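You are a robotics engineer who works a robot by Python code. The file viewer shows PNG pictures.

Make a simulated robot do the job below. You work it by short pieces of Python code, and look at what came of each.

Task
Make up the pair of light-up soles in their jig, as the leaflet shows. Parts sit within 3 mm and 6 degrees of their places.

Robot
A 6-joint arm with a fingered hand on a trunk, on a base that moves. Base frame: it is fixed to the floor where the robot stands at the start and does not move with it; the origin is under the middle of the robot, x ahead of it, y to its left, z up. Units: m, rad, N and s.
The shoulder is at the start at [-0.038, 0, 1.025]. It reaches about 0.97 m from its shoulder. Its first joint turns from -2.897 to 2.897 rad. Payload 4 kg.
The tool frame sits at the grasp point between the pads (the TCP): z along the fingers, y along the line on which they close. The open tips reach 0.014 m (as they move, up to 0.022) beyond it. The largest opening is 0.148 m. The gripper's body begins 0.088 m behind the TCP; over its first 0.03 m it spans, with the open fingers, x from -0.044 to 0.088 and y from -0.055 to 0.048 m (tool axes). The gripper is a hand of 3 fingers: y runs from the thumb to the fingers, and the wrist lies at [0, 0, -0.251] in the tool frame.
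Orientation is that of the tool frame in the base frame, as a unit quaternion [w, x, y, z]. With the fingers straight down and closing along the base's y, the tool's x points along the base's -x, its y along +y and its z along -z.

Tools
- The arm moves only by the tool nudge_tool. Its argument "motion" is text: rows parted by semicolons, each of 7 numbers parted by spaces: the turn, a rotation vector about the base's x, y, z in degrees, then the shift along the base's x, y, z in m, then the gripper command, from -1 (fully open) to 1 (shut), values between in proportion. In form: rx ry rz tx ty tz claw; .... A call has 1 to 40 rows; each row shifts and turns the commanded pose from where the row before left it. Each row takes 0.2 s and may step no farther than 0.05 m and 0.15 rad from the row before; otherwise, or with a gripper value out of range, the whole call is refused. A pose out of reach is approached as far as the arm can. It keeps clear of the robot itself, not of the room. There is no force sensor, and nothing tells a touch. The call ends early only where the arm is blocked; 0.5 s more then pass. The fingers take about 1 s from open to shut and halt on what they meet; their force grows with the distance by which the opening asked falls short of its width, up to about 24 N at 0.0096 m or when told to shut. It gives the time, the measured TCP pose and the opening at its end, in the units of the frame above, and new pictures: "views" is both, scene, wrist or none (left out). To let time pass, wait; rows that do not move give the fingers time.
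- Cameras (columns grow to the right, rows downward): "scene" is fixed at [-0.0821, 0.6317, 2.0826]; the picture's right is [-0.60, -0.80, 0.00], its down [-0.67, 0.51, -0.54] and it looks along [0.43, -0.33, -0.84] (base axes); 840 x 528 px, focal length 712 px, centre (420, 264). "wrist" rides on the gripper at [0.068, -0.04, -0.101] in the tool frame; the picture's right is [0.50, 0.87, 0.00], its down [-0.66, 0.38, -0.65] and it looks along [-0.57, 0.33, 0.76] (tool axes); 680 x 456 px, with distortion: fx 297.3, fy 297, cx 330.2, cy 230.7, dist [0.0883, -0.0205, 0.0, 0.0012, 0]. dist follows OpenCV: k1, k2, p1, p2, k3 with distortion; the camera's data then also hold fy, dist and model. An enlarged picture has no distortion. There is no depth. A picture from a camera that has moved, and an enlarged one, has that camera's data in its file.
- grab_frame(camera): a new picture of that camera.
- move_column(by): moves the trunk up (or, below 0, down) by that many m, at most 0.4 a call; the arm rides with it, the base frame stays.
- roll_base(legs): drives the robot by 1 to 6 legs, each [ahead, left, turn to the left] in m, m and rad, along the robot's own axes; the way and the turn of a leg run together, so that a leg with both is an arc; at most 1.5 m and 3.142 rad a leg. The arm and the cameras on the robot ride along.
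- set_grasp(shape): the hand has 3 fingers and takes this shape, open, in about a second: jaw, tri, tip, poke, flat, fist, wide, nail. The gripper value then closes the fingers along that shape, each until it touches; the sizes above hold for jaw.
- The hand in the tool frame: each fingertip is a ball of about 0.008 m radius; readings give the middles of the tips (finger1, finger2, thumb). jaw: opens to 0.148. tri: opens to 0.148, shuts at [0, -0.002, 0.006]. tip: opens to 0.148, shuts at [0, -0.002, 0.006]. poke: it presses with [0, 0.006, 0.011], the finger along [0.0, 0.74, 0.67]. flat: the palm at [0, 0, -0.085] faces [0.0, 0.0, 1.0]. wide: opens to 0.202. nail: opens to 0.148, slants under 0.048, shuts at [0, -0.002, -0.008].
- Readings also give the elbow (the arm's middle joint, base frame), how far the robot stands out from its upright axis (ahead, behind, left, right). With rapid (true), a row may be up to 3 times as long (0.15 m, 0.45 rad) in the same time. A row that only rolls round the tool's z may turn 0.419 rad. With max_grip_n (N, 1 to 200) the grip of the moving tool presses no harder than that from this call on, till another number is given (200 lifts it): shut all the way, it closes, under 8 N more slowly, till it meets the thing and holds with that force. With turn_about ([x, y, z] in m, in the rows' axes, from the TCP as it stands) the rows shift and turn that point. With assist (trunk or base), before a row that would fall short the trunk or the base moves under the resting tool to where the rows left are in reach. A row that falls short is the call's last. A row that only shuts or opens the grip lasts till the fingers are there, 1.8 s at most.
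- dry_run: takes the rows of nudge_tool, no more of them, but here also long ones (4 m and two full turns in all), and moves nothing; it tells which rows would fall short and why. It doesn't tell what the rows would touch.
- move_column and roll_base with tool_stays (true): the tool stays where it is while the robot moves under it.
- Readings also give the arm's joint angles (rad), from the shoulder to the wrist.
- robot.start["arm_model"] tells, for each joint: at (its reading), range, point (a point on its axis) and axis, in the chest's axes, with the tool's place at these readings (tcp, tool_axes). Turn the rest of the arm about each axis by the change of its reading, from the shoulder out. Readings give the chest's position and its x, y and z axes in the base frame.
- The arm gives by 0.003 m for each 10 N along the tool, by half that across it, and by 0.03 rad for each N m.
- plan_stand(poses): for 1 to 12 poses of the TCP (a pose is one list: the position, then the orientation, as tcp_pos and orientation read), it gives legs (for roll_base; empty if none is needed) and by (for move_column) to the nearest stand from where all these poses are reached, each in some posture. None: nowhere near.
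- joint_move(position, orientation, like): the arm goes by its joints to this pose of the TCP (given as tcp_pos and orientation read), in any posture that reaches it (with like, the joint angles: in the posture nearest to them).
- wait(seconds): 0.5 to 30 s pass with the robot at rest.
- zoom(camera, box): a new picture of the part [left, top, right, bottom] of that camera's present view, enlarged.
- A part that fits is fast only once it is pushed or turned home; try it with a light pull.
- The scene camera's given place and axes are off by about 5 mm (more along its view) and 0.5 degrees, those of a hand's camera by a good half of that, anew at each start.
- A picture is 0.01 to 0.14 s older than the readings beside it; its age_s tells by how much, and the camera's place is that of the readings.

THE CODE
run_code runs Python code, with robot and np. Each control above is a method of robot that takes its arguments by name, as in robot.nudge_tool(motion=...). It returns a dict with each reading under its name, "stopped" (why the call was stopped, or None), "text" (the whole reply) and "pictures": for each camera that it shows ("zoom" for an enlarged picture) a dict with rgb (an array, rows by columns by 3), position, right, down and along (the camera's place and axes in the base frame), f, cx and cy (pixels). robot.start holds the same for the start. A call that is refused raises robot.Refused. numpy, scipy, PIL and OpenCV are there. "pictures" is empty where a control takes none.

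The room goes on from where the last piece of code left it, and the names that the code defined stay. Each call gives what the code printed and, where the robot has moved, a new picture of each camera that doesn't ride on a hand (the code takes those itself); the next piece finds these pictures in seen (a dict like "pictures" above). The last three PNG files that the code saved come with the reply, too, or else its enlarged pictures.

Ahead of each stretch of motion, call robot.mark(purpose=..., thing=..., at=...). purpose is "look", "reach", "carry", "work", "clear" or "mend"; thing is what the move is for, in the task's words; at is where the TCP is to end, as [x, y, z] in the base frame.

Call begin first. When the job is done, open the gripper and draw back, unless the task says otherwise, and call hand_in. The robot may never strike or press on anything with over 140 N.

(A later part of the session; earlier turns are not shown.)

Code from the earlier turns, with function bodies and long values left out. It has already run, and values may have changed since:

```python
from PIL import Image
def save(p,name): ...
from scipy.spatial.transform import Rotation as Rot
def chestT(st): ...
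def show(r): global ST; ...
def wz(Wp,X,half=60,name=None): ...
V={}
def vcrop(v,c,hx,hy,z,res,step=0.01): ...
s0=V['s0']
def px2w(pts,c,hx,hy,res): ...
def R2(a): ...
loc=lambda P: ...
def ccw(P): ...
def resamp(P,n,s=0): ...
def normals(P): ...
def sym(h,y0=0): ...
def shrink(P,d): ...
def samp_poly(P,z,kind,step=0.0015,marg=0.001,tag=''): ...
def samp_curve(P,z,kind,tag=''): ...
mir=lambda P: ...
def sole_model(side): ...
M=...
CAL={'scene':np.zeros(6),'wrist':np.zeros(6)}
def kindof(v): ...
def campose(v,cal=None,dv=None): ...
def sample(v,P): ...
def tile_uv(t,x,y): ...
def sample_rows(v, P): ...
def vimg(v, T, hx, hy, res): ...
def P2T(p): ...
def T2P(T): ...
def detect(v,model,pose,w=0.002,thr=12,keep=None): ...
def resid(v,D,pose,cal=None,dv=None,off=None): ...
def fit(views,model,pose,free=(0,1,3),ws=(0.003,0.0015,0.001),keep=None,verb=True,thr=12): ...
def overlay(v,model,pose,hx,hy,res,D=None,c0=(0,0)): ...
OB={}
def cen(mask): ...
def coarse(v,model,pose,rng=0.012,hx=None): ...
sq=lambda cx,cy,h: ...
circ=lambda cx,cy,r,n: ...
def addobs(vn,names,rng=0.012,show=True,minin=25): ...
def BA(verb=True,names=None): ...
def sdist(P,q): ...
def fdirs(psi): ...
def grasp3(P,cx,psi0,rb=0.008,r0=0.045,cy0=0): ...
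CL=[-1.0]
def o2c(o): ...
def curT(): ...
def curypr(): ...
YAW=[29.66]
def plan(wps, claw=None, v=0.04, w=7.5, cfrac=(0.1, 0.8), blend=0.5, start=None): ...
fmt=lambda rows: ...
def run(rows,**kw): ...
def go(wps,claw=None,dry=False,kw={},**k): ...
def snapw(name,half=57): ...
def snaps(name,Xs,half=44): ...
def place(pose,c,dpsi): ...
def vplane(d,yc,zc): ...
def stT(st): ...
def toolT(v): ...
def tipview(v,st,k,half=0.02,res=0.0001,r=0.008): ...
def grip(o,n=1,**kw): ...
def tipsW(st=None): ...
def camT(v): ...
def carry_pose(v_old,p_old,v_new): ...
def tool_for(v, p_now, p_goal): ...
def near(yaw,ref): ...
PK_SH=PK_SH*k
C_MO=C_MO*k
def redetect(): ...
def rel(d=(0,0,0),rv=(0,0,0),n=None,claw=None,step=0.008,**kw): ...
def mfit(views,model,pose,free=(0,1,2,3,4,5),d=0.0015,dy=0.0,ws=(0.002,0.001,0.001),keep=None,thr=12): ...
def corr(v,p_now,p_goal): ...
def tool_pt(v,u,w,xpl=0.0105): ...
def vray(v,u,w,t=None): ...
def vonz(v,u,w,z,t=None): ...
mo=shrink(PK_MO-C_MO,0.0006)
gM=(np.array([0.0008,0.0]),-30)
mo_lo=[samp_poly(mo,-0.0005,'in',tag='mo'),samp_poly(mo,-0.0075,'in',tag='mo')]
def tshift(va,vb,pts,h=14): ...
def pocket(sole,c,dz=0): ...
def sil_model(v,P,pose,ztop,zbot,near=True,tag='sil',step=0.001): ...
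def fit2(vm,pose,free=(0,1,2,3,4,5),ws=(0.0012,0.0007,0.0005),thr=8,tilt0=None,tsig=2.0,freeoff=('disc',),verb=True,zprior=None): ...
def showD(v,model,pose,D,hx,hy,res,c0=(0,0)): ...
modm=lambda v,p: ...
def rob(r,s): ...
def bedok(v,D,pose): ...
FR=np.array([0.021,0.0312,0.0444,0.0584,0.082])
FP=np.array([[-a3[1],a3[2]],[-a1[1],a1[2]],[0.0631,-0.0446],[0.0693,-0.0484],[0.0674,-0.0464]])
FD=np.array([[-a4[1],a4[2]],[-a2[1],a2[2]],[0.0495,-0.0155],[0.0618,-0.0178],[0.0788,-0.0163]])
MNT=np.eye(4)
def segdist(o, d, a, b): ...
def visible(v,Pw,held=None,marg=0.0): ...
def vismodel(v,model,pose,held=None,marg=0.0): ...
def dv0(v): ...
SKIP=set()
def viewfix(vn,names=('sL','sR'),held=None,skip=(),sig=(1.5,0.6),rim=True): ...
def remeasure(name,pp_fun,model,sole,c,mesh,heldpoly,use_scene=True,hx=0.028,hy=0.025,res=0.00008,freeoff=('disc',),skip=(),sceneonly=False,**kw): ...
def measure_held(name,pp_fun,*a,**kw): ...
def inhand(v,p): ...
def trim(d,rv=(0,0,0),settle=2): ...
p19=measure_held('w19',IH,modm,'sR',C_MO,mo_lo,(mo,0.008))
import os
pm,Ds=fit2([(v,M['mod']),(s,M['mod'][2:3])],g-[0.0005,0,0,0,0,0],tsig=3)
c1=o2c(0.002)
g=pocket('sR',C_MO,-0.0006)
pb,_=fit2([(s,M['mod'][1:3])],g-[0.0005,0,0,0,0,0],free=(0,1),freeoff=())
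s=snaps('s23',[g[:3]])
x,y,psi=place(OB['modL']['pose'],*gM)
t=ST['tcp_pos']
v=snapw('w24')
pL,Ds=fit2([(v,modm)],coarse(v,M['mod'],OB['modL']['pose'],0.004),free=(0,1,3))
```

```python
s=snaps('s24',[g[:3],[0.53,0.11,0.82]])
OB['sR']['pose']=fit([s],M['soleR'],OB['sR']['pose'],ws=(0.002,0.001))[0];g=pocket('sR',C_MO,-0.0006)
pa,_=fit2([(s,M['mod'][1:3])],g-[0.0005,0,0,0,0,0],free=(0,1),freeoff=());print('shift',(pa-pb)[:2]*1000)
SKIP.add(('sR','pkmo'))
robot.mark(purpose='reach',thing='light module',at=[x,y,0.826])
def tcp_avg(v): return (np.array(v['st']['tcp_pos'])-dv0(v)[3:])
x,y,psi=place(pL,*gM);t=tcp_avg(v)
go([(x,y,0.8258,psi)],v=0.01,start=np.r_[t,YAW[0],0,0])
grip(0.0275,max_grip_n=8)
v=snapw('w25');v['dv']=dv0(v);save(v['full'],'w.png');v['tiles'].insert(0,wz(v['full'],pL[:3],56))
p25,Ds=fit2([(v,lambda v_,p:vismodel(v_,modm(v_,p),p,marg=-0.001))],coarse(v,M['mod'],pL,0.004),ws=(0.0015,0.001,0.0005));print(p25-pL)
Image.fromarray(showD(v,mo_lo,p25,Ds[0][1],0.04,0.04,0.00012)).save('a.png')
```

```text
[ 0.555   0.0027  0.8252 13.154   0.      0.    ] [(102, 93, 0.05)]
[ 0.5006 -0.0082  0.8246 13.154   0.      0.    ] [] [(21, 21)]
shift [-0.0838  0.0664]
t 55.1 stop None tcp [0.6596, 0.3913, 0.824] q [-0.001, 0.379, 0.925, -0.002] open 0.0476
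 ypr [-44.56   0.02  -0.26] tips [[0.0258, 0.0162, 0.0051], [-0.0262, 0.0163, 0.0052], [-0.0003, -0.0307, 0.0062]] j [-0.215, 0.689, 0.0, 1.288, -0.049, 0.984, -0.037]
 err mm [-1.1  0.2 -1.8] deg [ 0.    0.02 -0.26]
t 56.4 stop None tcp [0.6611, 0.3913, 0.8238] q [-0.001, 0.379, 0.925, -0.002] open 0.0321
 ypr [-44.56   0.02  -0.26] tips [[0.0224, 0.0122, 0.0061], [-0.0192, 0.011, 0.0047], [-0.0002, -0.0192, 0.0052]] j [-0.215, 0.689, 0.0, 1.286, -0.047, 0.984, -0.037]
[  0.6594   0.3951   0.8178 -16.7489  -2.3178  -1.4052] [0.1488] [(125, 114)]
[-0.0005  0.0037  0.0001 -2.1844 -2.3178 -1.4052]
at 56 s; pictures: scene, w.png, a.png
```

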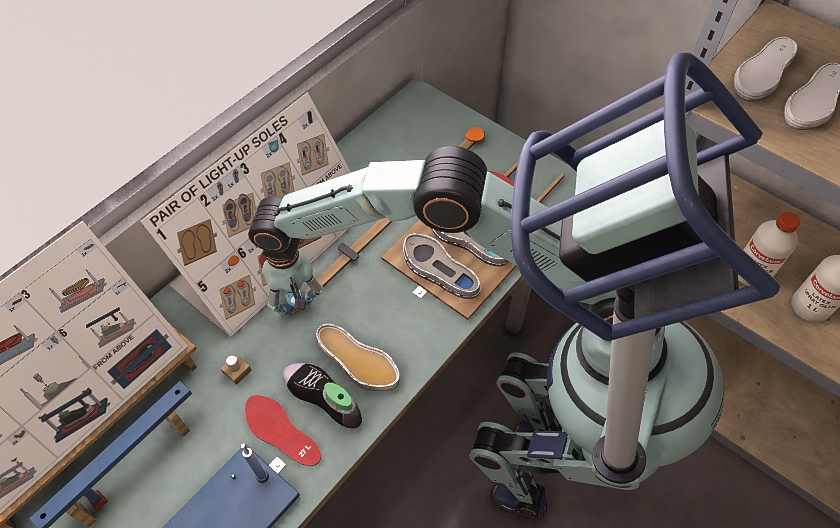

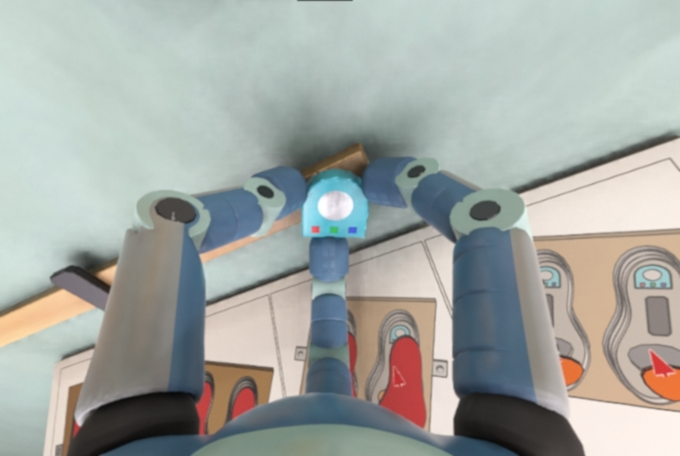

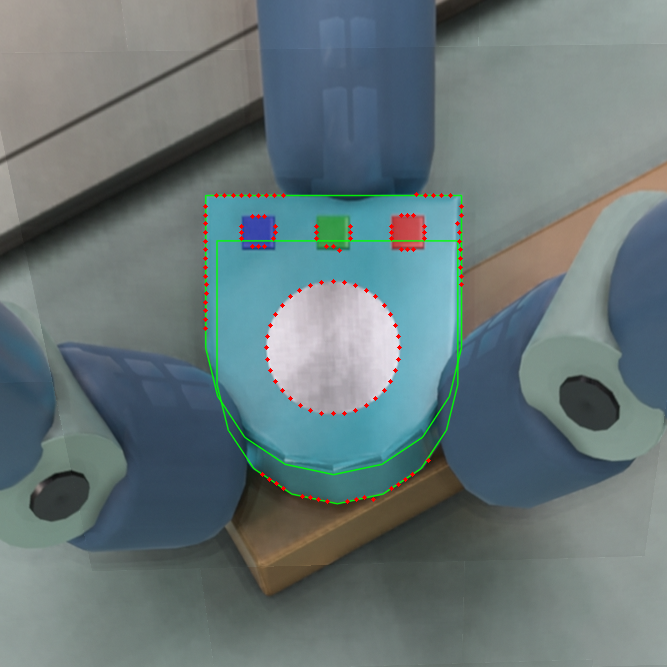

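```python
IH=inhand(v,p25)
goal=pocket('sL',C_MO,0.0215)
tp=tool_for(v,np.r_[p25[:4],p25[4:]*0.5],goal);print(tp)
robot.mark(purpose='carry',thing='light module',at=[tp[0],tp[1],0.847])
t=tcp_avg(v)
rows1,e1=plan([(t[0]-0.001,t[1],t[2]+0.014,YAW[0])],v=0.008,start=np.r_[t,YAW[0],0,0])
rows2,e2=plan([(t[0]-0.012,t[1]-0.005,0.885,YAW[0]),(tp[0],tp[1],0.885,*tp[3:]),tuple(tp)],v=0.03,start=e1)
run(rows1+rows2+[np.r_[np.zeros(6),CL[0]]])
p26=measure_held('w26',IH,modm,'sL',C_MO,mo_lo,(mo,0.008),ws=(0.002,0.001,0.0005))
```

```text
[  0.4809   0.0901   0.8526 -14.3933   1.372   -0.1748]
t 60.9 stop None tcp [0.4807, 0.089, 0.8535] q [-0.011, 0.125, 0.992, -0.001] open 0.0309
 ypr [-14.37   1.24  -0.27] tips [[0.0207, 0.0118, 0.0064], [-0.0192, 0.011, 0.0047], [0.0, -0.0193, 0.0054]] j [0.176, -0.003, 0.0, 2.445, 0.079, 0.538, -1.044]
dv-d0 [ 0.25 -2.08 -0.19  0.04 -0.88  1.06] score 164 [('sL', 122, 106), ('sR', 108, 89)]
carried [ 0.4788  0.0898  0.8484 13.4203 -1.303  -0.9544]
[ 0.4791  0.0895  0.8486 13.1448  0.5116 -1.0731] [0.1411] [(120, 98)]
wrist only: mm [ 0.9  -3.4  23.41] deg [-0.27  0.51 -1.07]
[ 0.4792  0.0895  0.8483 13.2464  0.359  -1.0017] [0.1533] [(121, 98), (86, 55)]
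in pocket frame mm [ 1.07 -3.38 23.14] deg [-0.16  0.36 -1.  ]
at 61 s; pictures: scene, w.png, a.png, b.png
```

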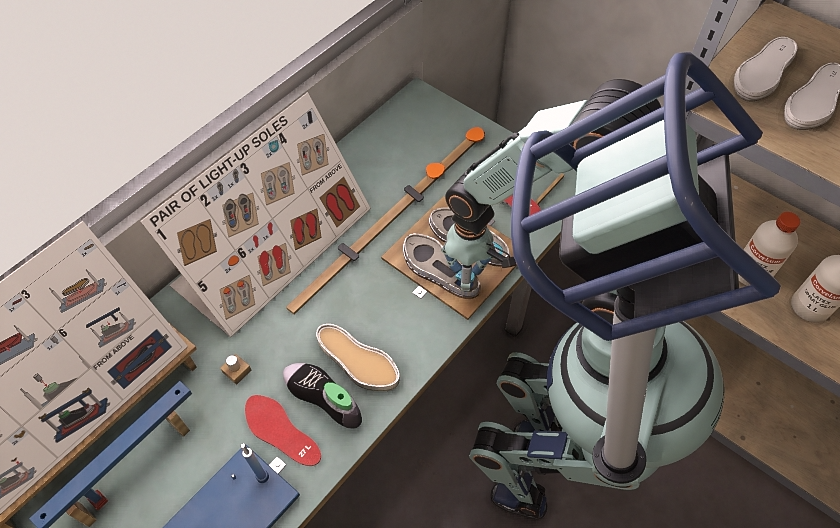

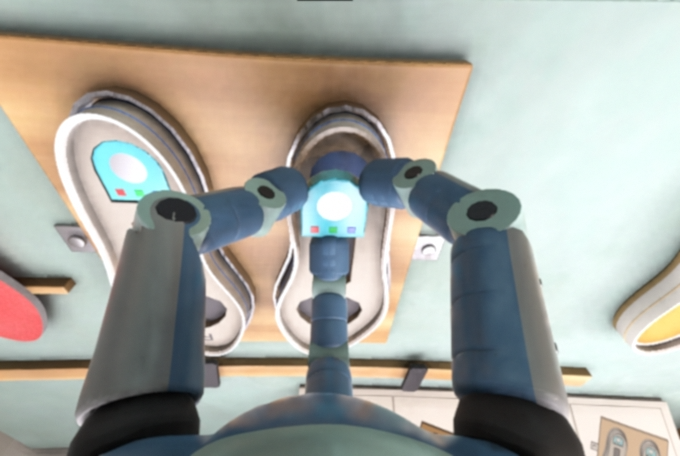

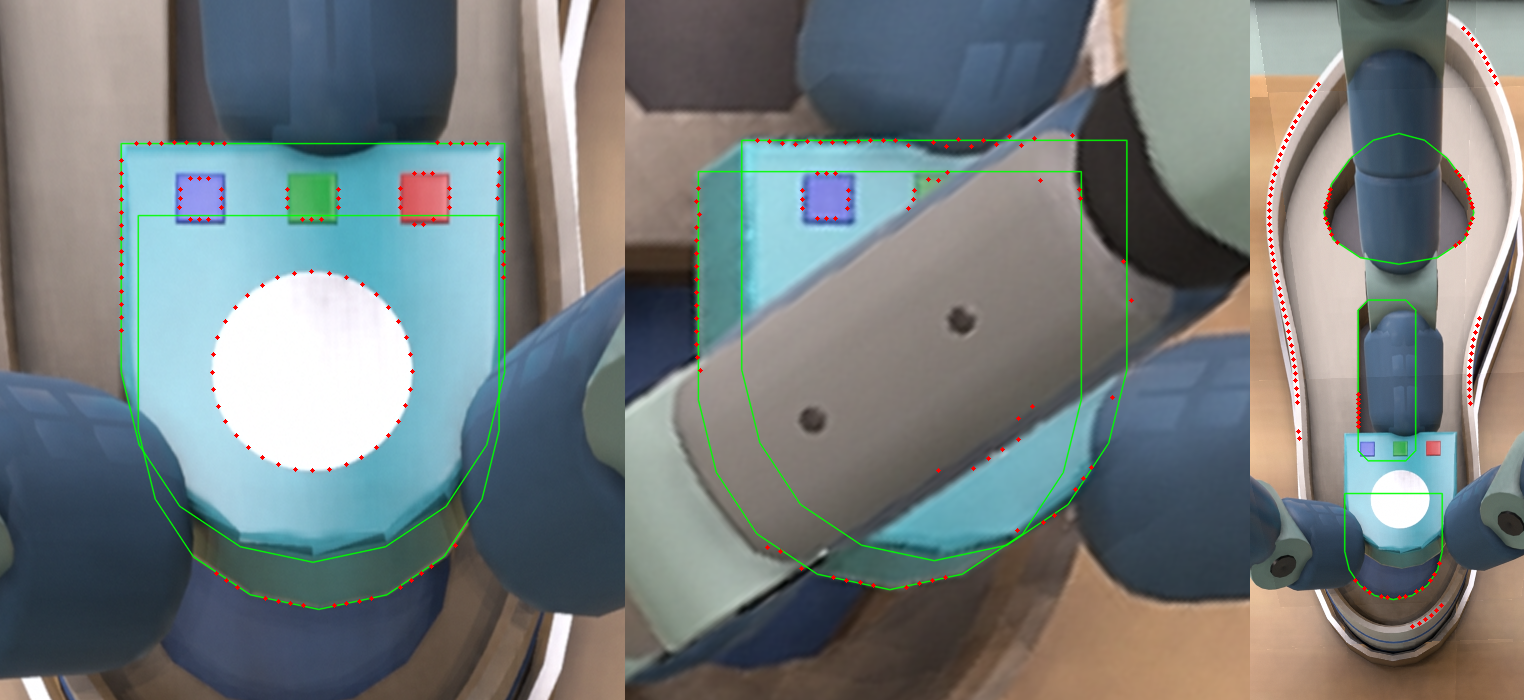

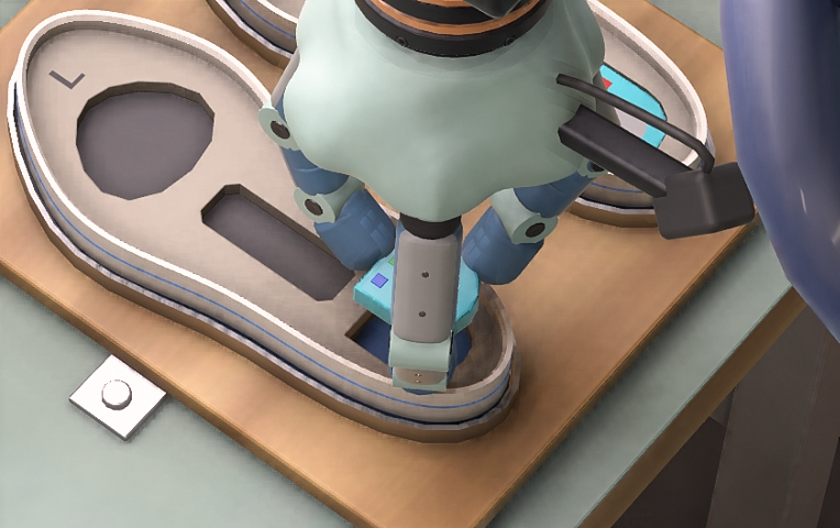

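```python
def lower_to(v,p,goal,tiltgain=0.7,n=3):
    d,rv=corr(v,np.r_[p[:4],p[4:]*tiltgain],goal);print('move mm',(d*1000).round(2),rv.round(2));c=CL[0]
    wz_=np.ones(n)/n if n<3 else np.r_[np.ones(n-1),0.5]/(n-0.5)
    return run([np.r_[rv*(i==0),d[0]*(i==0),d[1]*(i==0),d[2]*a,c] for i,a in enumerate(wz_)]+[np.r_[np.zeros(6),c]]*2)
IH=inhand(V['w26'],p26)
lower_to(V['w26'],p26,pocket('sL',C_MO,0.0165))
p27=measure_held('w27',IH,modm,'sL',C_MO,mo_lo,(mo,0.008))
os.remove('w.png');os.remove('b.png')
```

```text
move mm [-1.83  2.97 -6.64] [ 0.74 -0.08  0.16]
t 62.0 stop None tcp [0.4796, 0.0916, 0.847] q [-0.013, 0.126, 0.992, 0.005] open 0.0309
 ypr [-14.47   1.55   0.38] tips [[0.0207, 0.0118, 0.0064], [-0.0192, 0.011, 0.0047], [0.0, -0.0193, 0.0054]] j [0.171, 0.012, 0.0, 2.454, 0.106, 0.511, -1.065]
dv-d0 [ 0.53 -2.06  0.41 -0.04 -0.08  1.03] score 158 [('sL', 121, 102), ('sR', 103, 74)]
carried [ 0.4773  0.093   0.8418 13.2583  0.2839 -0.2529]
[ 0.4771  0.0929  0.8421 13.223   0.5805 -0.3415] [0.1348] [(120, 96)]
wrist only: mm [-0.23  0.44 16.91] deg [-0.19  0.58 -0.34]
[ 0.4774  0.0931  0.8416 13.3393  0.2602 -0.2871] [0.1552] [(120, 98), (88, 59)]
in pocket frame mm [ 0.1   0.49 16.4 ] deg [-0.07  0.26 -0.29]
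at 62 s; pictures: scene, a.png
```

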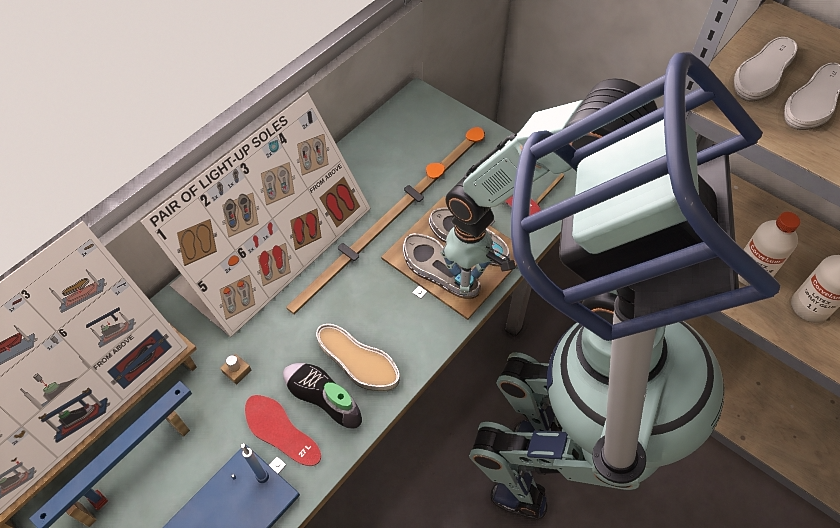

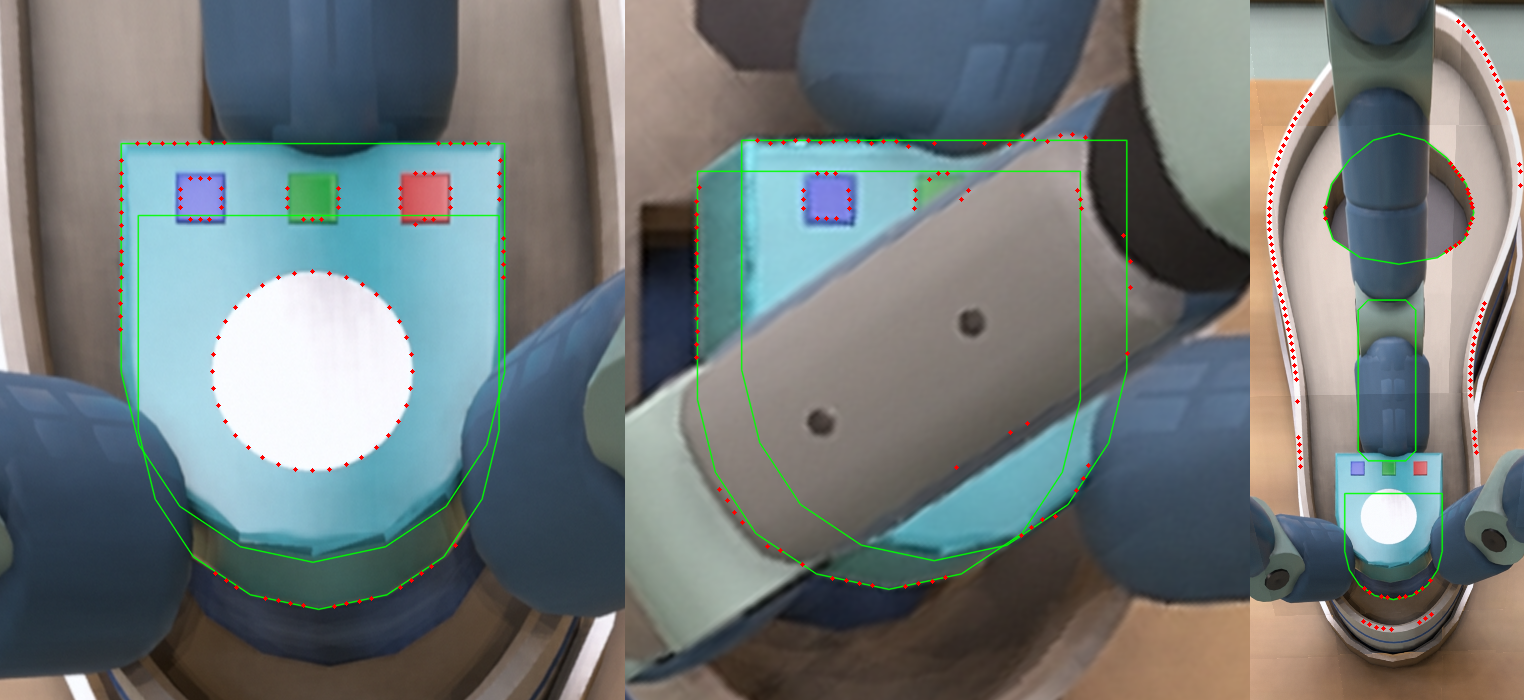

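```python
def toolT(v): return camT(v)@np.linalg.inv(MNT@np.block([[Rot.from_rotvec(CAL['wrist'][:3]).as_matrix(),CAL['wrist'][3:,None]],[np.array([[0,0,0,1.]])]]))
for vn,p_ in(('w19',p19),('w25',p25),('w27',p27)):
    e=np.linalg.inv(P2T(p_))@toolT(V[vn]);print(vn,'tcp in module frame mm',(e[:3,3]*1000).round(2))
print(tshift(V['w19'],V['w27'],[(259,188),(408,174),(329,290)],10))
```

```text
w19 tcp in module frame mm [0.54 0.21 6.69]
w25 tcp in module frame mm [ 2.08 -2.64  5.69]
w27 tcp in module frame mm [ 1.4  -2.29  6.07]
[(4.0, 2.0), (4.0, -2.625), (0.375, -0.5)]
at 62 s; pictures: none, as the robot has not moved
```

```python
grip(0.046)
g=pocket('sL',C_MO,-0.0007)
v=snapw('w28');v['dv']=dv0(v);s=snaps('s28',[g[:3]],40)
viewfix('w28',skip=('pkmo',))
Image.fromarray(np.hstack([overlay(v_,mo_lo[:1]+M['mod'],g,0.035,0.035,0.00012) for v_ in(v,s)])).save('a.png')
```

```text
t 63.3 stop None tcp [0.4795, 0.0916, 0.847] q [-0.013, 0.126, 0.992, 0.005] open 0.0483
 ypr [-14.47   1.55   0.38] tips [[0.0278, 0.0164, 0.0054], [-0.0268, 0.0156, 0.0056], [-0.0002, -0.0308, 0.0041]] j [0.171, 0.012, 0.0, 2.454, 0.106, 0.511, -1.065]
dv-d0 [ 1.03 -1.55  0.17  0.31 -0.09  0.96] score 168 [('sL', 138, 111), ('sR', 108, 81)]
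at 63 s; pictures: scene, a.png
```

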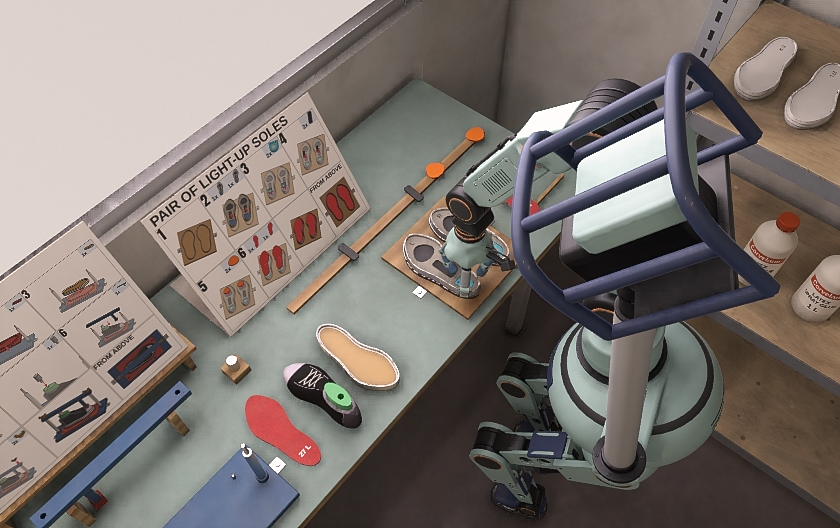

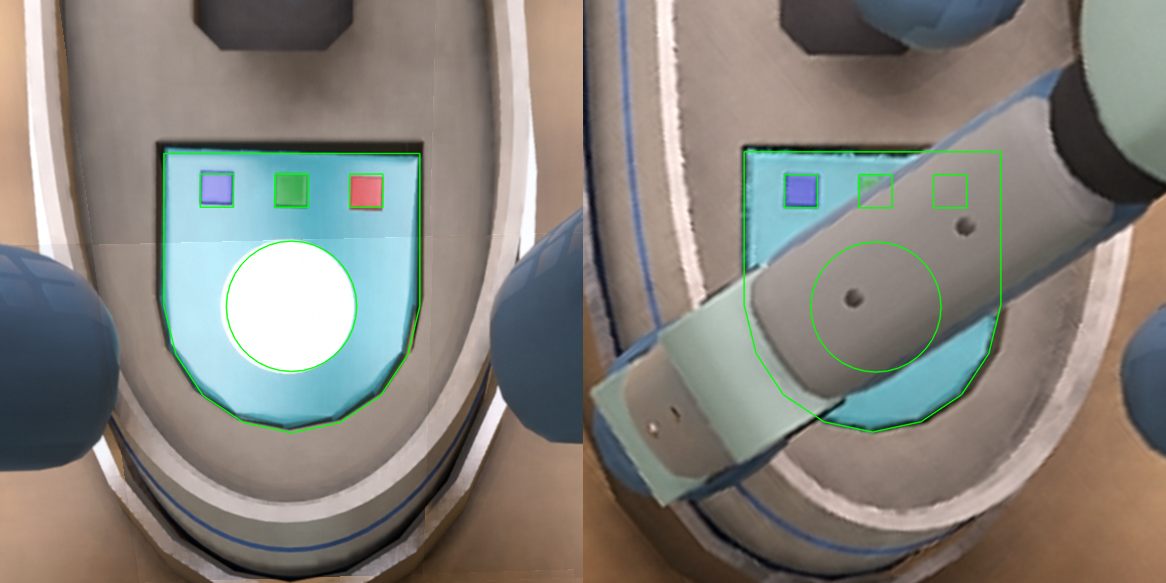

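```python
SKIP.add(('sL','pkmo'))
pm,Ds=fit2([(v,M['mod']),(s,M['mod'][2:3])],g,tsig=3)
e=np.linalg.inv(P2T(pocket('sL',C_MO)))@P2T(pm);print((e[:3,3]*1000).round(2),T2P(e)[3:].round(2))
t=tcp_avg(v)
robot.mark(purpose='clear',thing='light module',at=[0.52,0.12,0.89])
go([(t[0],t[1],0.885,YAW[0]),(0.56,0.147,0.895,-4)],v=0.035)
x,y,psi=place(OB['shL']['pose'],(0,0.004),0)
robot.mark(purpose='reach',thing='shank',at=[x,y,0.82])
r=robot.set_grasp(shape='nail');show(r);CL[0]=-1.0
go([(x-0.01,y,0.895,psi),(x,y,0.85,psi)],claw=o2c(0.042),cfrac=(0.0,0.7),v=0.03)
v=snapw('w29');v['dv']=dv0(v);save(v['full'],'w.png')
s=snaps('s29',[[x,y,0.845]],30);save(s['tiles'][0],'b.png')
Image.fromarray(np.hstack([tipview(v,ST,k,0.025,0.00012) for k in range(3)])).save('a.png')
```

```text
[ 0.4775  0.093   0.8242 11.19   -0.749   0.072 ] [0.1908] [(72, 56), (12, 6)]
[ 0.18  0.44 -1.01] [-2.22 -0.75  0.07]
t 65.2 stop None tcp [0.5585, 0.147, 0.8931] q [-0.002, 0.031, 1.0, 0.003] open 0.0475
 ypr [-3.55  0.24  0.34] tips [[0.027, 0.015, 0.0058], [-0.0268, 0.0156, 0.0056], [-0.0002, -0.0308, 0.0041]] j [0.094, 0.086, 0.0, 2.131, 0.033, 0.737, -1.112]
 err mm [-1.5  0.  -1.9] deg [0.45 0.24 0.34]
t 66.1 stop None tcp [0.5585, 0.1469, 0.8928] q [-0.002, 0.031, 1.0, 0.003] open 0.1384
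 ypr [-3.55  0.24  0.34] tips [[0.07, 0.0399, 0.0053], [-0.0698, 0.0405, 0.0064], [-0.0001, -0.0801, 0.0059]] j [0.094, 0.086, 0.0, 2.133, 0.033, 0.735, -1.112]
t 68.4 stop None tcp [0.6937, 0.242, 0.8526] q [0.002, -0.105, 0.994, 0.001] open 0.0463
 ypr [12.06 -0.24  0.09] tips [[0.0239, 0.0135, -0.0088], [-0.025, 0.0143, -0.0078], [-0.0003, -0.0326, -0.0057]] j [0.035, 0.499, 0.0, 1.562, 0.007, 0.887, -1.302]
 err mm [ 0.5 -0.5  2.6] deg [-0.22 -0.24  0.09]
at 68 s; pictures: scene, w.png, b.png, a.png
```

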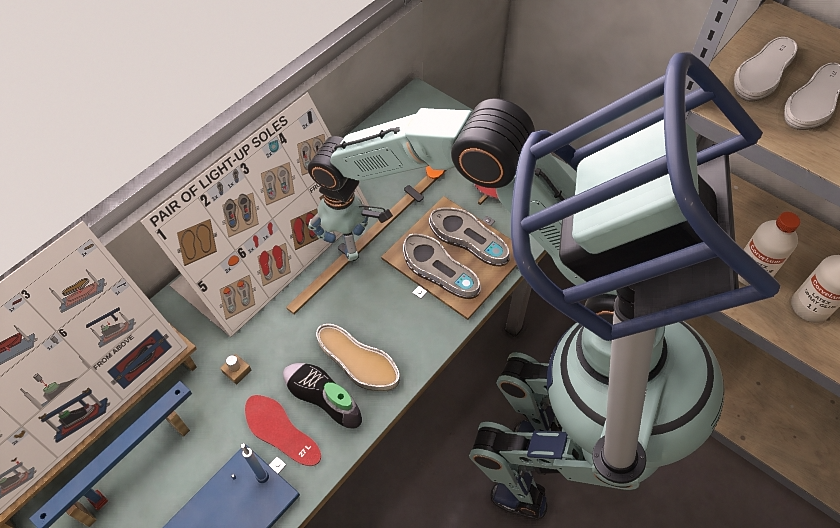

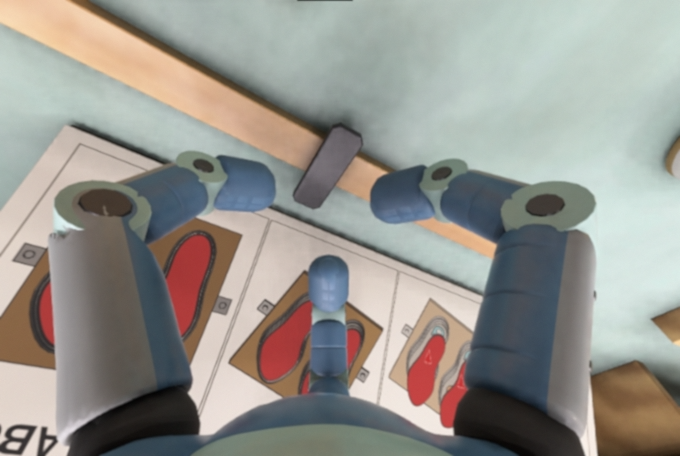

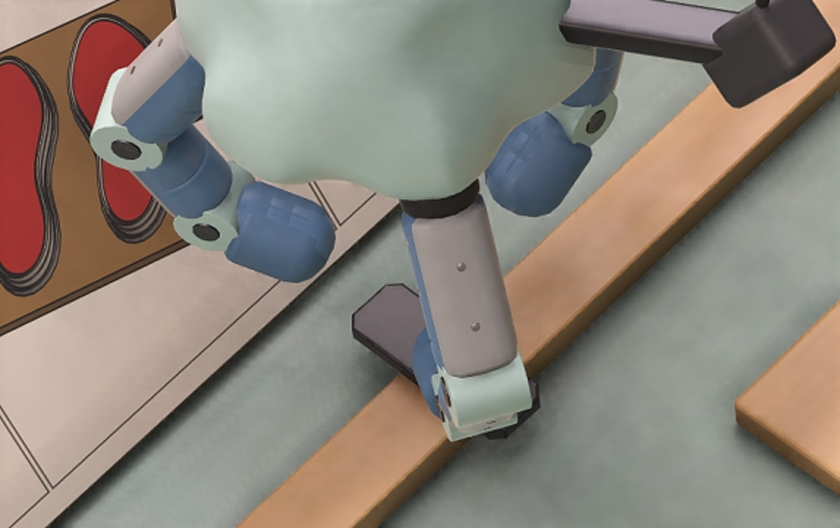

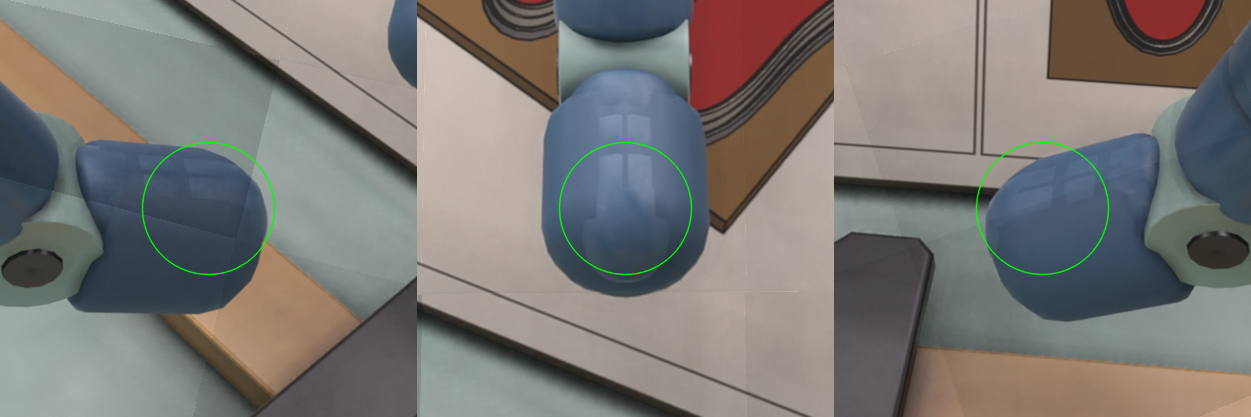

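```python
sh=shrink(PK_SH,0.0006)
def calib_prism(vs,P,pose,h0,tag='sil'):
    out=[]
    for h in h0:
        m=lambda v_,p:sil_model(v_,P,p,-0.0005,-h+0.0005)
        p_,Ds=fit2([(v_,m) for v_ in vs],pose,free=(0,1,2,3),freeoff=('sil',),verb=False,ws=(0.0012,0.0006))
        print(h,p_,[np.median(abs(resid(v_,D,p_))*1000).round(3) for v_,D in Ds],[np.median((resid(v_,D,p_))*1000).round(3) for v_,D in Ds])
v['tiles'].insert(0,wz(v['full'],OB['shL']['pose'][:3],56))
shm=lambda v_,p:sil_model(v_,sh,p,-0.0005,-0.004)
sh_lo=[samp_poly(sh,-0.0005,'in',tag='x'),samp_poly(sh,-0.004,'in',tag='x')]
p0=coarse(v,M['shank'],OB['shL']['pose'],0.004)
pS,Ds=fit2([(v,shm)],p0,free=(0,1,3),freeoff=());print(pS-OB['shL']['pose'])
calib_prism([v,s0],sh,pS,(0.004,0.0045,0.005,0.0055))
Image.fromarray(np.hstack([showD(v,sh_lo,pS,Ds[0][1],0.034,0.02,0.00007),overlay(s0,sh_lo,OB['shL']['pose'],0.034,0.02,0.00007)])).save('a.png')
```

```text
[ 0.6938  0.2395  0.8137 12.0335  0.      0.    ] [] [(116, 101)]
[-0.0003  0.0009  0.     -0.2427  0.      0.    ]
0.004 [ 0.6932  0.239   0.8146 12.0806  0.      0.    ] [np.float64(0.075), np.float64(0.197)] [np.float64(0.07), np.float64(0.188)]
0.0045 [ 0.6931  0.2389  0.8151 12.0412  0.      0.    ] [np.float64(0.019), np.float64(0.096)] [np.float64(-0.007), np.float64(0.092)]
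0.005 [ 0.6931  0.2389  0.8153 12.0743  0.      0.    ] [np.float64(0.077), np.float64(0.027)] [np.float64(-0.075), np.float64(-0.018)]
0.0055 [ 0.693   0.2389  0.8154 12.0817  0.      0.    ] [np.float64(0.133), np.float64(0.14)] [np.float64(-0.132), np.float64(-0.056)]
at 68 s; pictures: a.png
```

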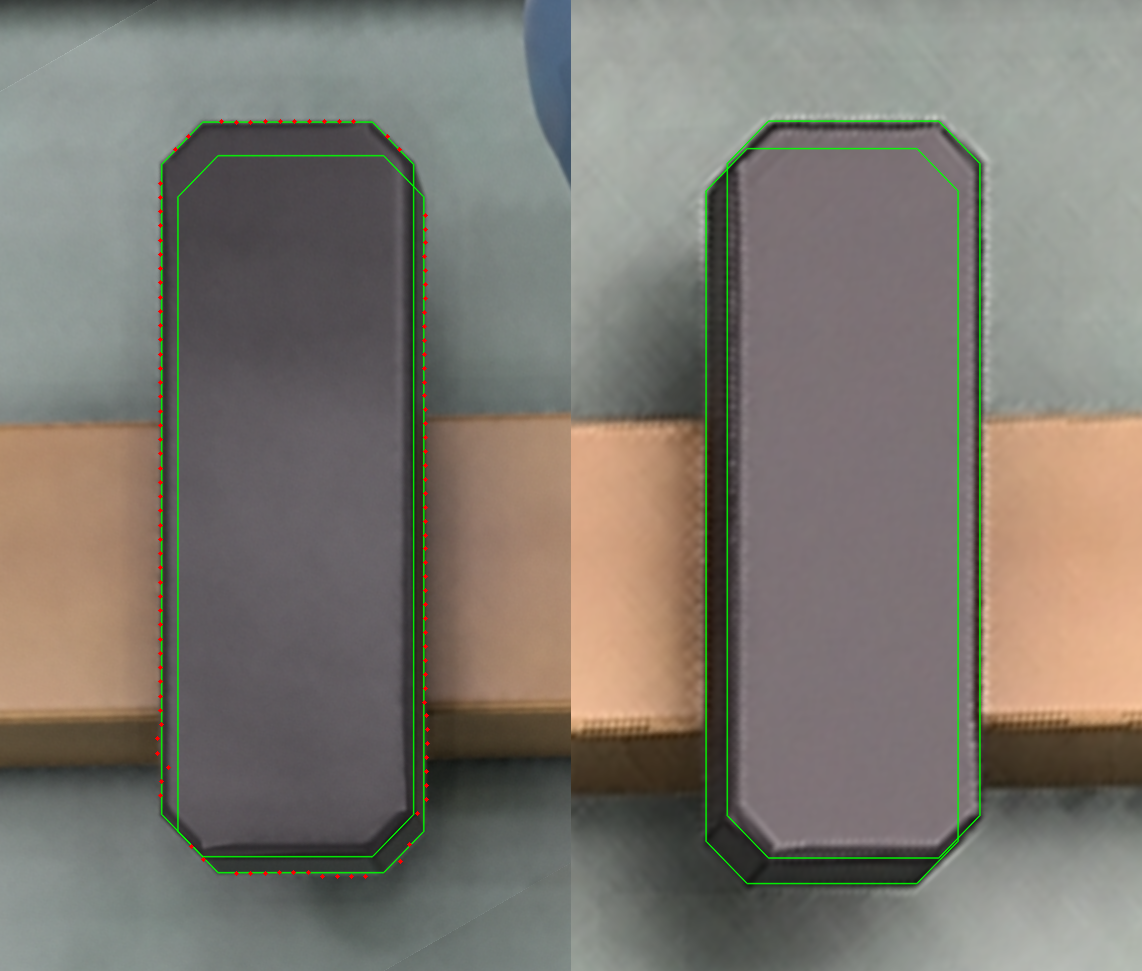

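```python
x,y,psi=place(pS,(0,0.0065),0);t=tcp_avg(v)
go([(x,y,0.811,psi)],v=0.009,start=np.r_[t,YAW[0],curypr()[1:]*0.5])
v=snapw('w30');v['dv']=dv0(v);save(v['full'],'w.png')
print(tshift(V['w29'],V['w30'],[(202,166),(442,174),(329,315)],10))
p30,Ds=fit2([(v,lambda v_,p:vismodel(v_,shm(v_,p),p,marg=-0.003))],coarse(v,M['shank'],pS,0.003),free=(0,1,2,3),freeoff=());print(p30-pS)
print((np.linalg.inv(P2T(p30))@toolT(v))[:3,3]*1000)
s=snaps('s30',[[x,y,0.815]],30);save(s['tiles'][0],'b.png')
```

```text
t 70.3 stop None tcp [0.6933, 0.246, 0.81] q [-0.001, -0.106, 0.994, -0.002] open 0.0407
 ypr [12.17  0.14 -0.22] tips [[0.0252, 0.015, -0.0083], [-0.025, 0.0143, -0.0078], [-0.0001, -0.0288, -0.0073]] j [0.024, 0.571, 0.0, 1.566, 0.0, 0.82, -1.29]
 err mm [ 0.8  0.2 -1. ] deg [ 0.14  0.14 -0.22]
[(4.0, 1.25), (1.25, -1.875), (0.0, -0.875)]
[ 0.6938  0.2381  0.8135 12.196   0.      0.    ] [] [(116, 102)]
[-0.     -0.0013 -0.0001  0.1624  0.      0.    ]
[ 1.2608  7.1295 -3.5182]
at 70 s; pictures: scene, w.png, b.png
```

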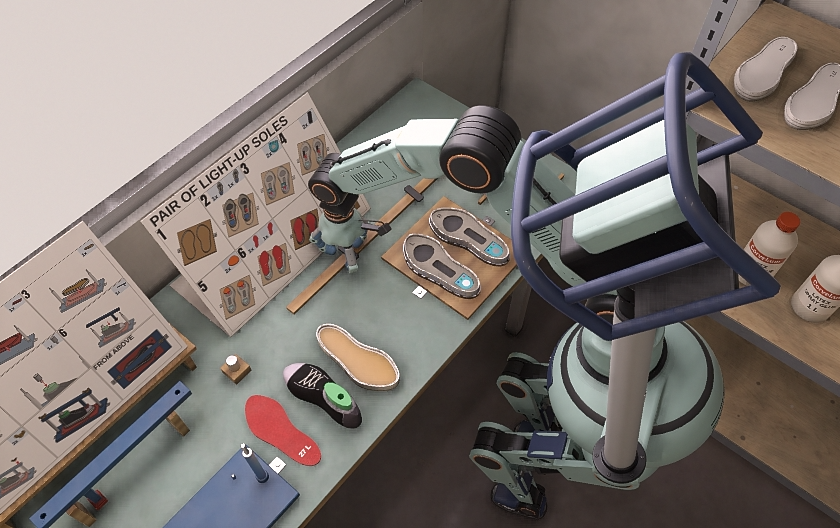

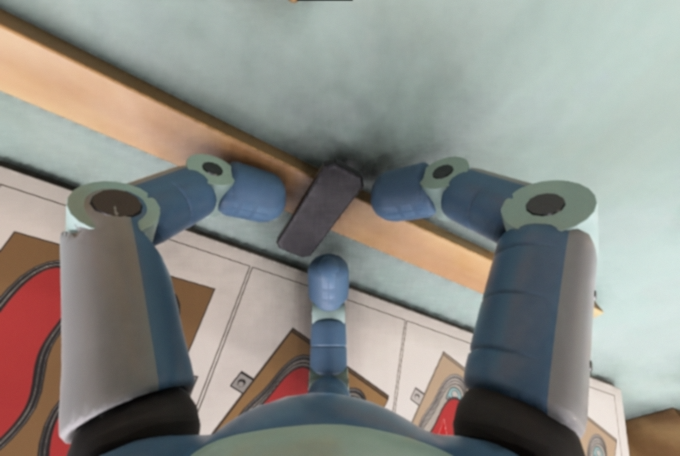

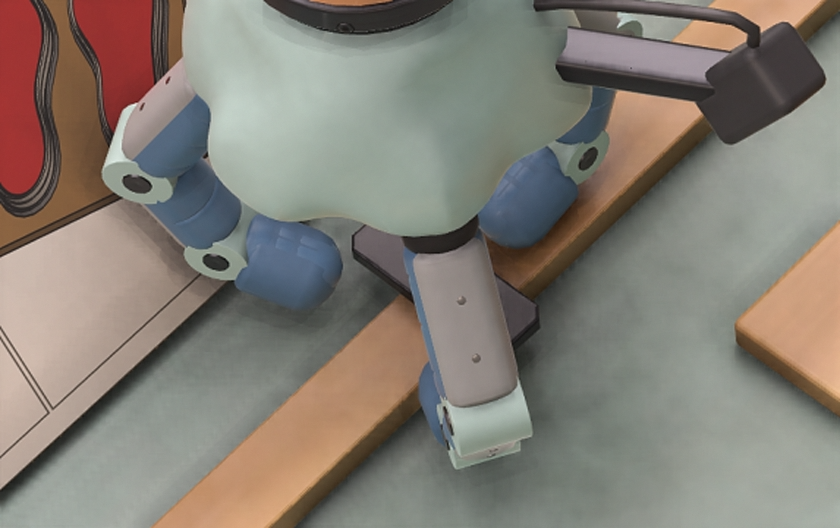

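```python
trim([0,0,-0.0015],settle=1)
v=snapw('w31');v['dv']=dv0(v)
shv=lambda v_,p:vismodel(v_,shm(v_,p),p,marg=-0.003)
p31,Ds=fit2([(v,shv)],coarse(v,M['shank'],pS,0.003),free=(0,1,2,3),freeoff=());print((np.linalg.inv(P2T(p31))@toolT(v))[:3,3]*1000)
grip(0,max_grip_n=5)
v=snapw('w32');v['dv']=dv0(v);save(v['full'],'w.png');v['tiles'].insert(0,wz(v['full'],pS[:3],56))
p32,Ds=fit2([(v,shv)],coarse(v,M['shank'],pS,0.006),freeoff=(),ws=(0.002,0.001,0.0005),tsig=6);print(p32-p31)
Image.fromarray(showD(v,sh_lo,p32,Ds[0][1],0.045,0.04,0.00012)).save('a.png')
s=snaps('s32',[[x,y,0.815]],30);save(s['tiles'][0],'b.png')
```

```text
t 70.9 stop None tcp [0.6934, 0.2465, 0.8103] q [0.0, -0.106, 0.994, -0.002] open 0.0407
 ypr [12.17  0.02 -0.23] tips [[0.0252, 0.015, -0.0083], [-0.025, 0.0143, -0.0078], [-0.0001, -0.0288, -0.0073]] j [0.024, 0.572, 0.0, 1.567, 0.0, 0.815, -1.29]
[ 0.6935  0.2387  0.8141 12.2953  0.      0.    ] [] [(116, 99)]
[ 1.03    7.0599 -4.6625]
t 72.0 stop None tcp [0.6935, 0.2465, 0.8106] q [0.0, -0.106, 0.994, -0.002] open 0.0257
 ypr [12.17  0.02 -0.23] tips [[0.0196, 0.0126, -0.0076], [-0.0138, 0.0093, -0.0076], [0.0001, -0.0227, -0.0082]] j [0.024, 0.571, 0.0, 1.567, 0.0, 0.815, -1.29]
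[0.6929 0.2382 0.8145 8.2897 0.4022 0.4225] [] [(85, 70)]
[-0.0006 -0.0005  0.0003 -4.0056  0.4022  0.4225]
at 72 s; pictures: scene, w.png, a.png, b.png
```

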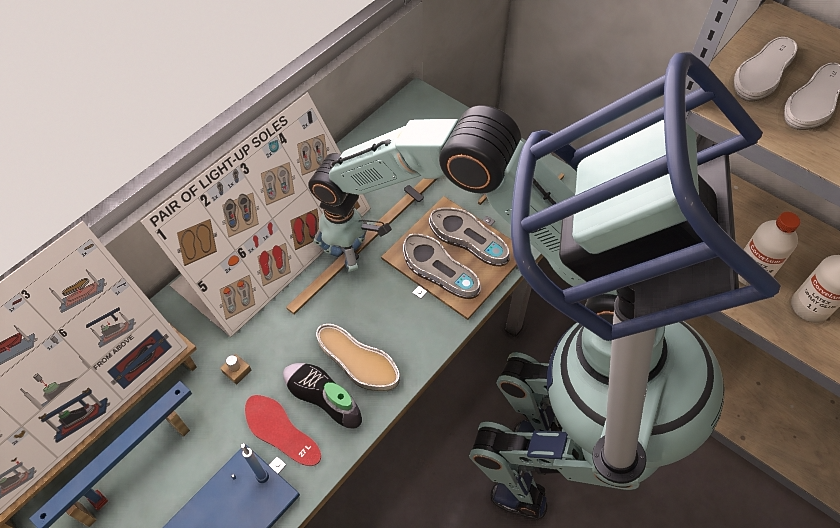

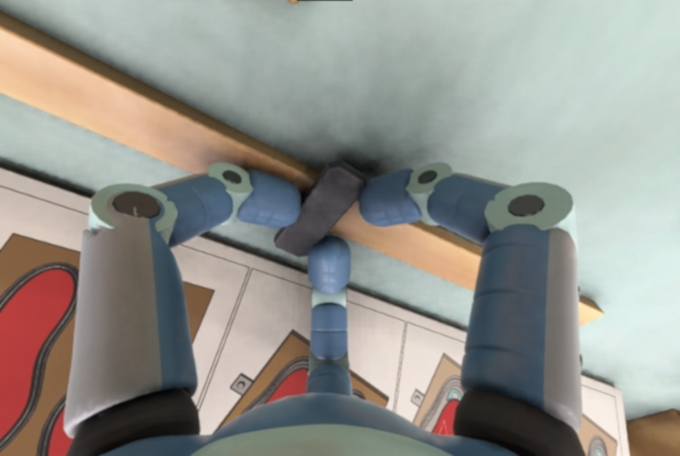

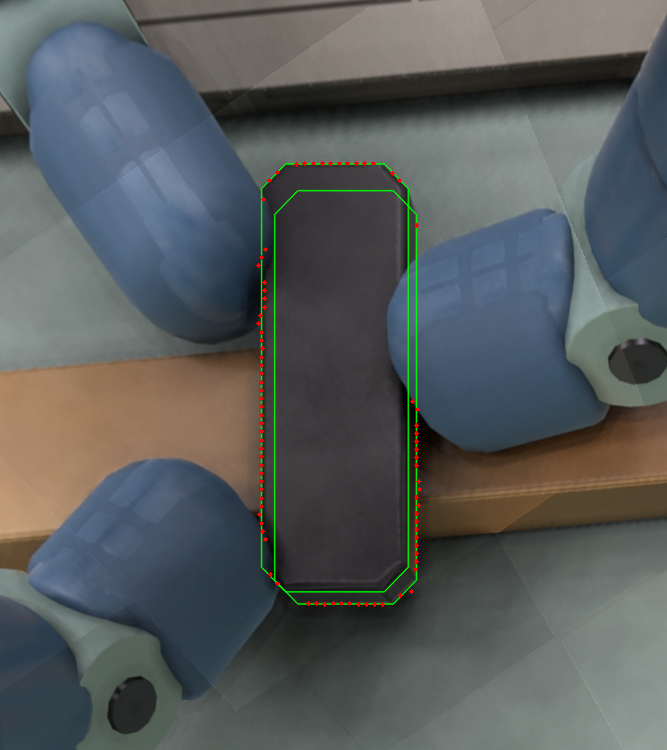

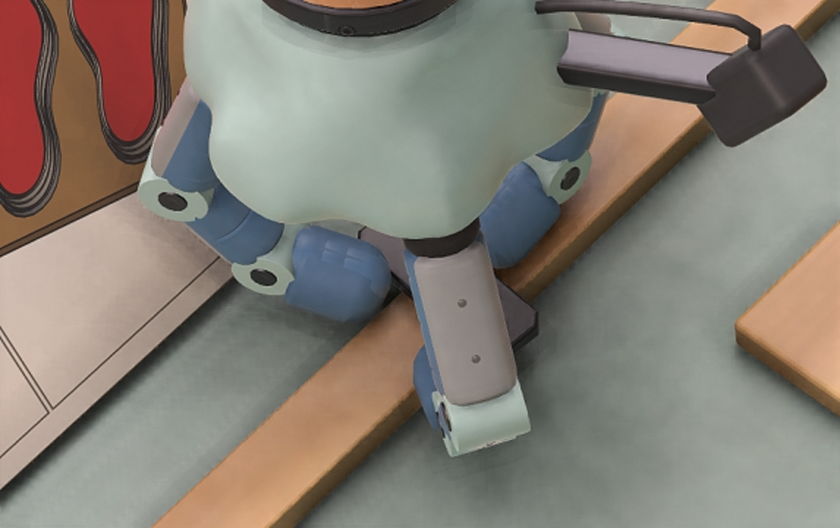

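```python
IH=inhand(v,p32)
gq=pocket('sL',(0,0),0.02)
robot.mark(purpose='carry',thing='shank',at=[gq[0],gq[1]+0.007,0.836])
rel((0,0,0.02),n=3)
v=snapw('w33');v['dv']=dv0(v);save(v['full'],'w.png');pp=IH(v);v['tiles'].insert(0,wz(v['full'],pp[:3],56))
p33,Ds=fit2([(v,shv)],pp,freeoff=(),ws=(0.002,0.001,0.0005),tsig=6);print(p33-pp)
Image.fromarray(showD(v,sh_lo,p33,Ds[0][1],0.045,0.04,0.00012)).save('a.png')
```

```text
t 73.0 stop None tcp [0.6914, 0.2458, 0.8287] q [0.0, -0.106, 0.994, -0.002] open 0.0217
 ypr [12.17  0.02 -0.23] tips [[0.0158, 0.0104, -0.0095], [-0.0123, 0.0073, -0.0092], [0.0003, -0.0206, -0.008]] j [0.023, 0.538, 0.0, 1.564, 0.0, 0.853, -1.288]
[  0.691    0.2386   0.8307   9.0342 -11.0222  11.5193] [] [(76, 66)]
[ -0.0003   0.0002  -0.0027   0.7303 -11.4721  11.1508]
at 73 s; pictures: scene, w.png, a.png
```

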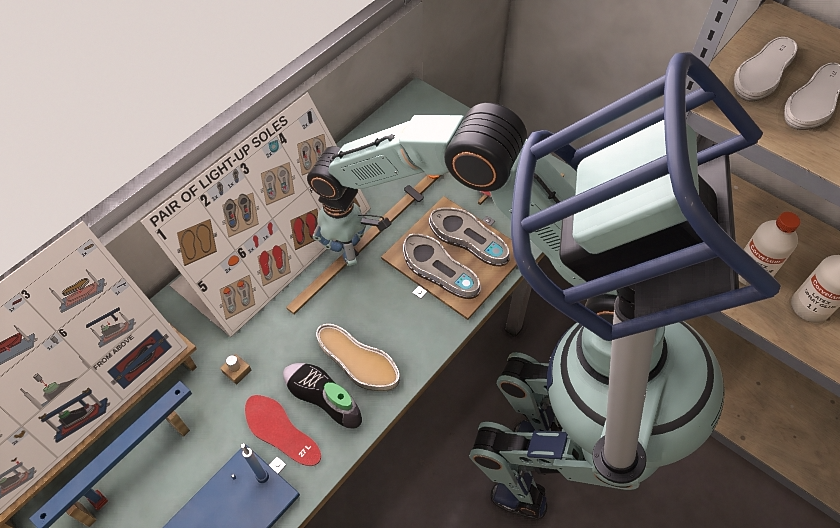

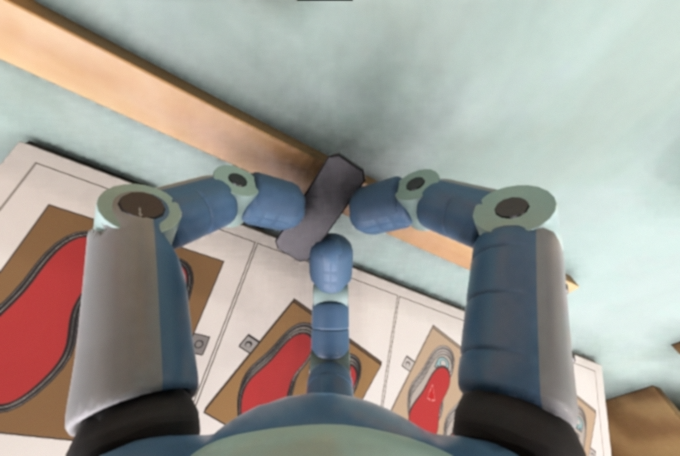

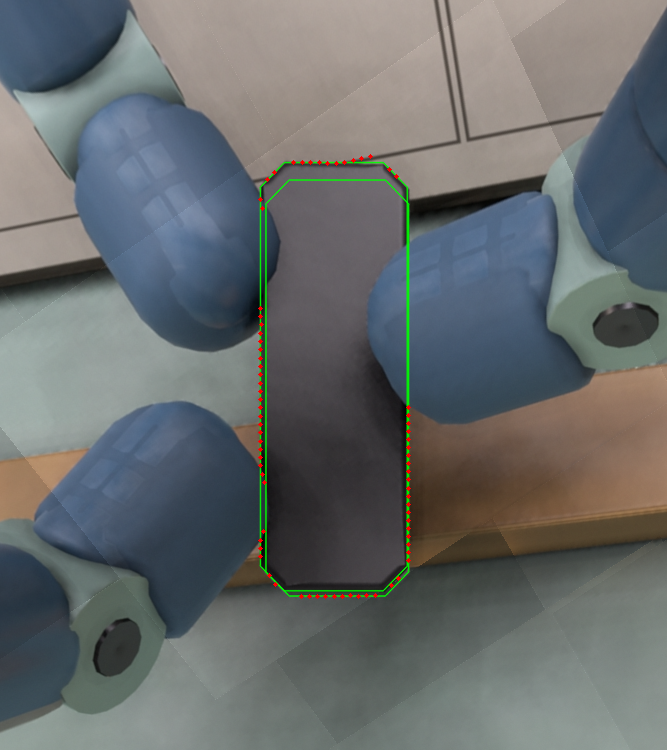

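```python
IH=inhand(v,p33)
goal=pocket('sL',(0,0),0.021)
tp=tool_for(v,p33,goal);print(tp)
t=tcp_avg(v)
go([(t[0]-0.01,t[1]-0.005,0.87,YAW[0]),(tp[0]+0.01,tp[1]+0.01,0.87,*tp[3:]),tuple(tp)],v=0.02,w=3,start=np.r_[t,YAW[0],0,0])
FRj,FPj,FDj=FR.copy(),FP.copy(),FD.copy()
a1,a2,a3,a4=tool_pt(V['w30'],116,204),tool_pt(V['w30'],212,169),tool_pt(V['w33'],142,205),tool_pt(V['w33'],237,180);print(a1,a2,a3,a4)
FRn=np.array([0.010,0.0206,0.0288,0.0584,0.082]);FPn=np.array([[-a3[1]-0.008,a3[2]],[-a3[1],a3[2]],[-a1[1],a1[2]],FP[3],FP[4]]);FDn=np.array([[-a4[1]-0.0105,a4[2]],[-a4[1],a4[2]],[-a2[1],a2[2]],FD[3],FD[4]])
FR,FP,FD=FRn,FPn,FDn
p34=measure_held('w34',IH,shm,'sL',(0,0),sh_lo,(sh,0.0045),ws=(0.002,0.001,0.0005),freeoff=(),tsig=6,hx=0.035,hy=0.03,res=0.0001)
```

```text
[  0.5297   0.1138   0.8425  14.3146  11.4436 -11.3543]
t 76.5 stop None tcp [0.5303, 0.1131, 0.8438] q [-0.086, -0.133, 0.981, -0.112] open 0.0193
 ypr [ 14.28  11.45 -11.59] tips [[0.0152, 0.0097, -0.0087], [-0.0106, 0.0084, -0.0088], [0.0003, -0.0206, -0.008]] j [0.037, 0.243, 0.0, 2.115, -0.192, 0.845, -1.213]
 err mm [ 0.6 -0.7  1.3] deg [-0.04  0.01 -0.23]
[ 0.0105 -0.065  -0.045 ] [ 0.0105 -0.0515 -0.0161] [ 0.0105 -0.0587 -0.0427] [ 0.0105 -0.0415 -0.0164]
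dv-d0 [ 2.23 -0.37 -0.66  0.13  0.52  0.72] score 207 [('sL', 148, 85), ('sR', 166, 150)]
carried [ 0.5312  0.1073  0.8482 13.365  -0.0513 -0.0348]
[ 0.5295  0.1055  0.8545 14.065   7.8146  6.8102] [] [(68, 59)]
wrist only: mm [-1.   -1.64 29.29] deg [0.65 7.81 6.81]
[ 0.5296  0.1058  0.854  14.1924  7.4903  0.4532] [] [(63, 53), (29, 12)]
in pocket frame mm [-0.83 -1.37 28.8 ] deg [0.78 7.49 0.45]
at 76 s; pictures: scene, w.png, a.png, b.png
```

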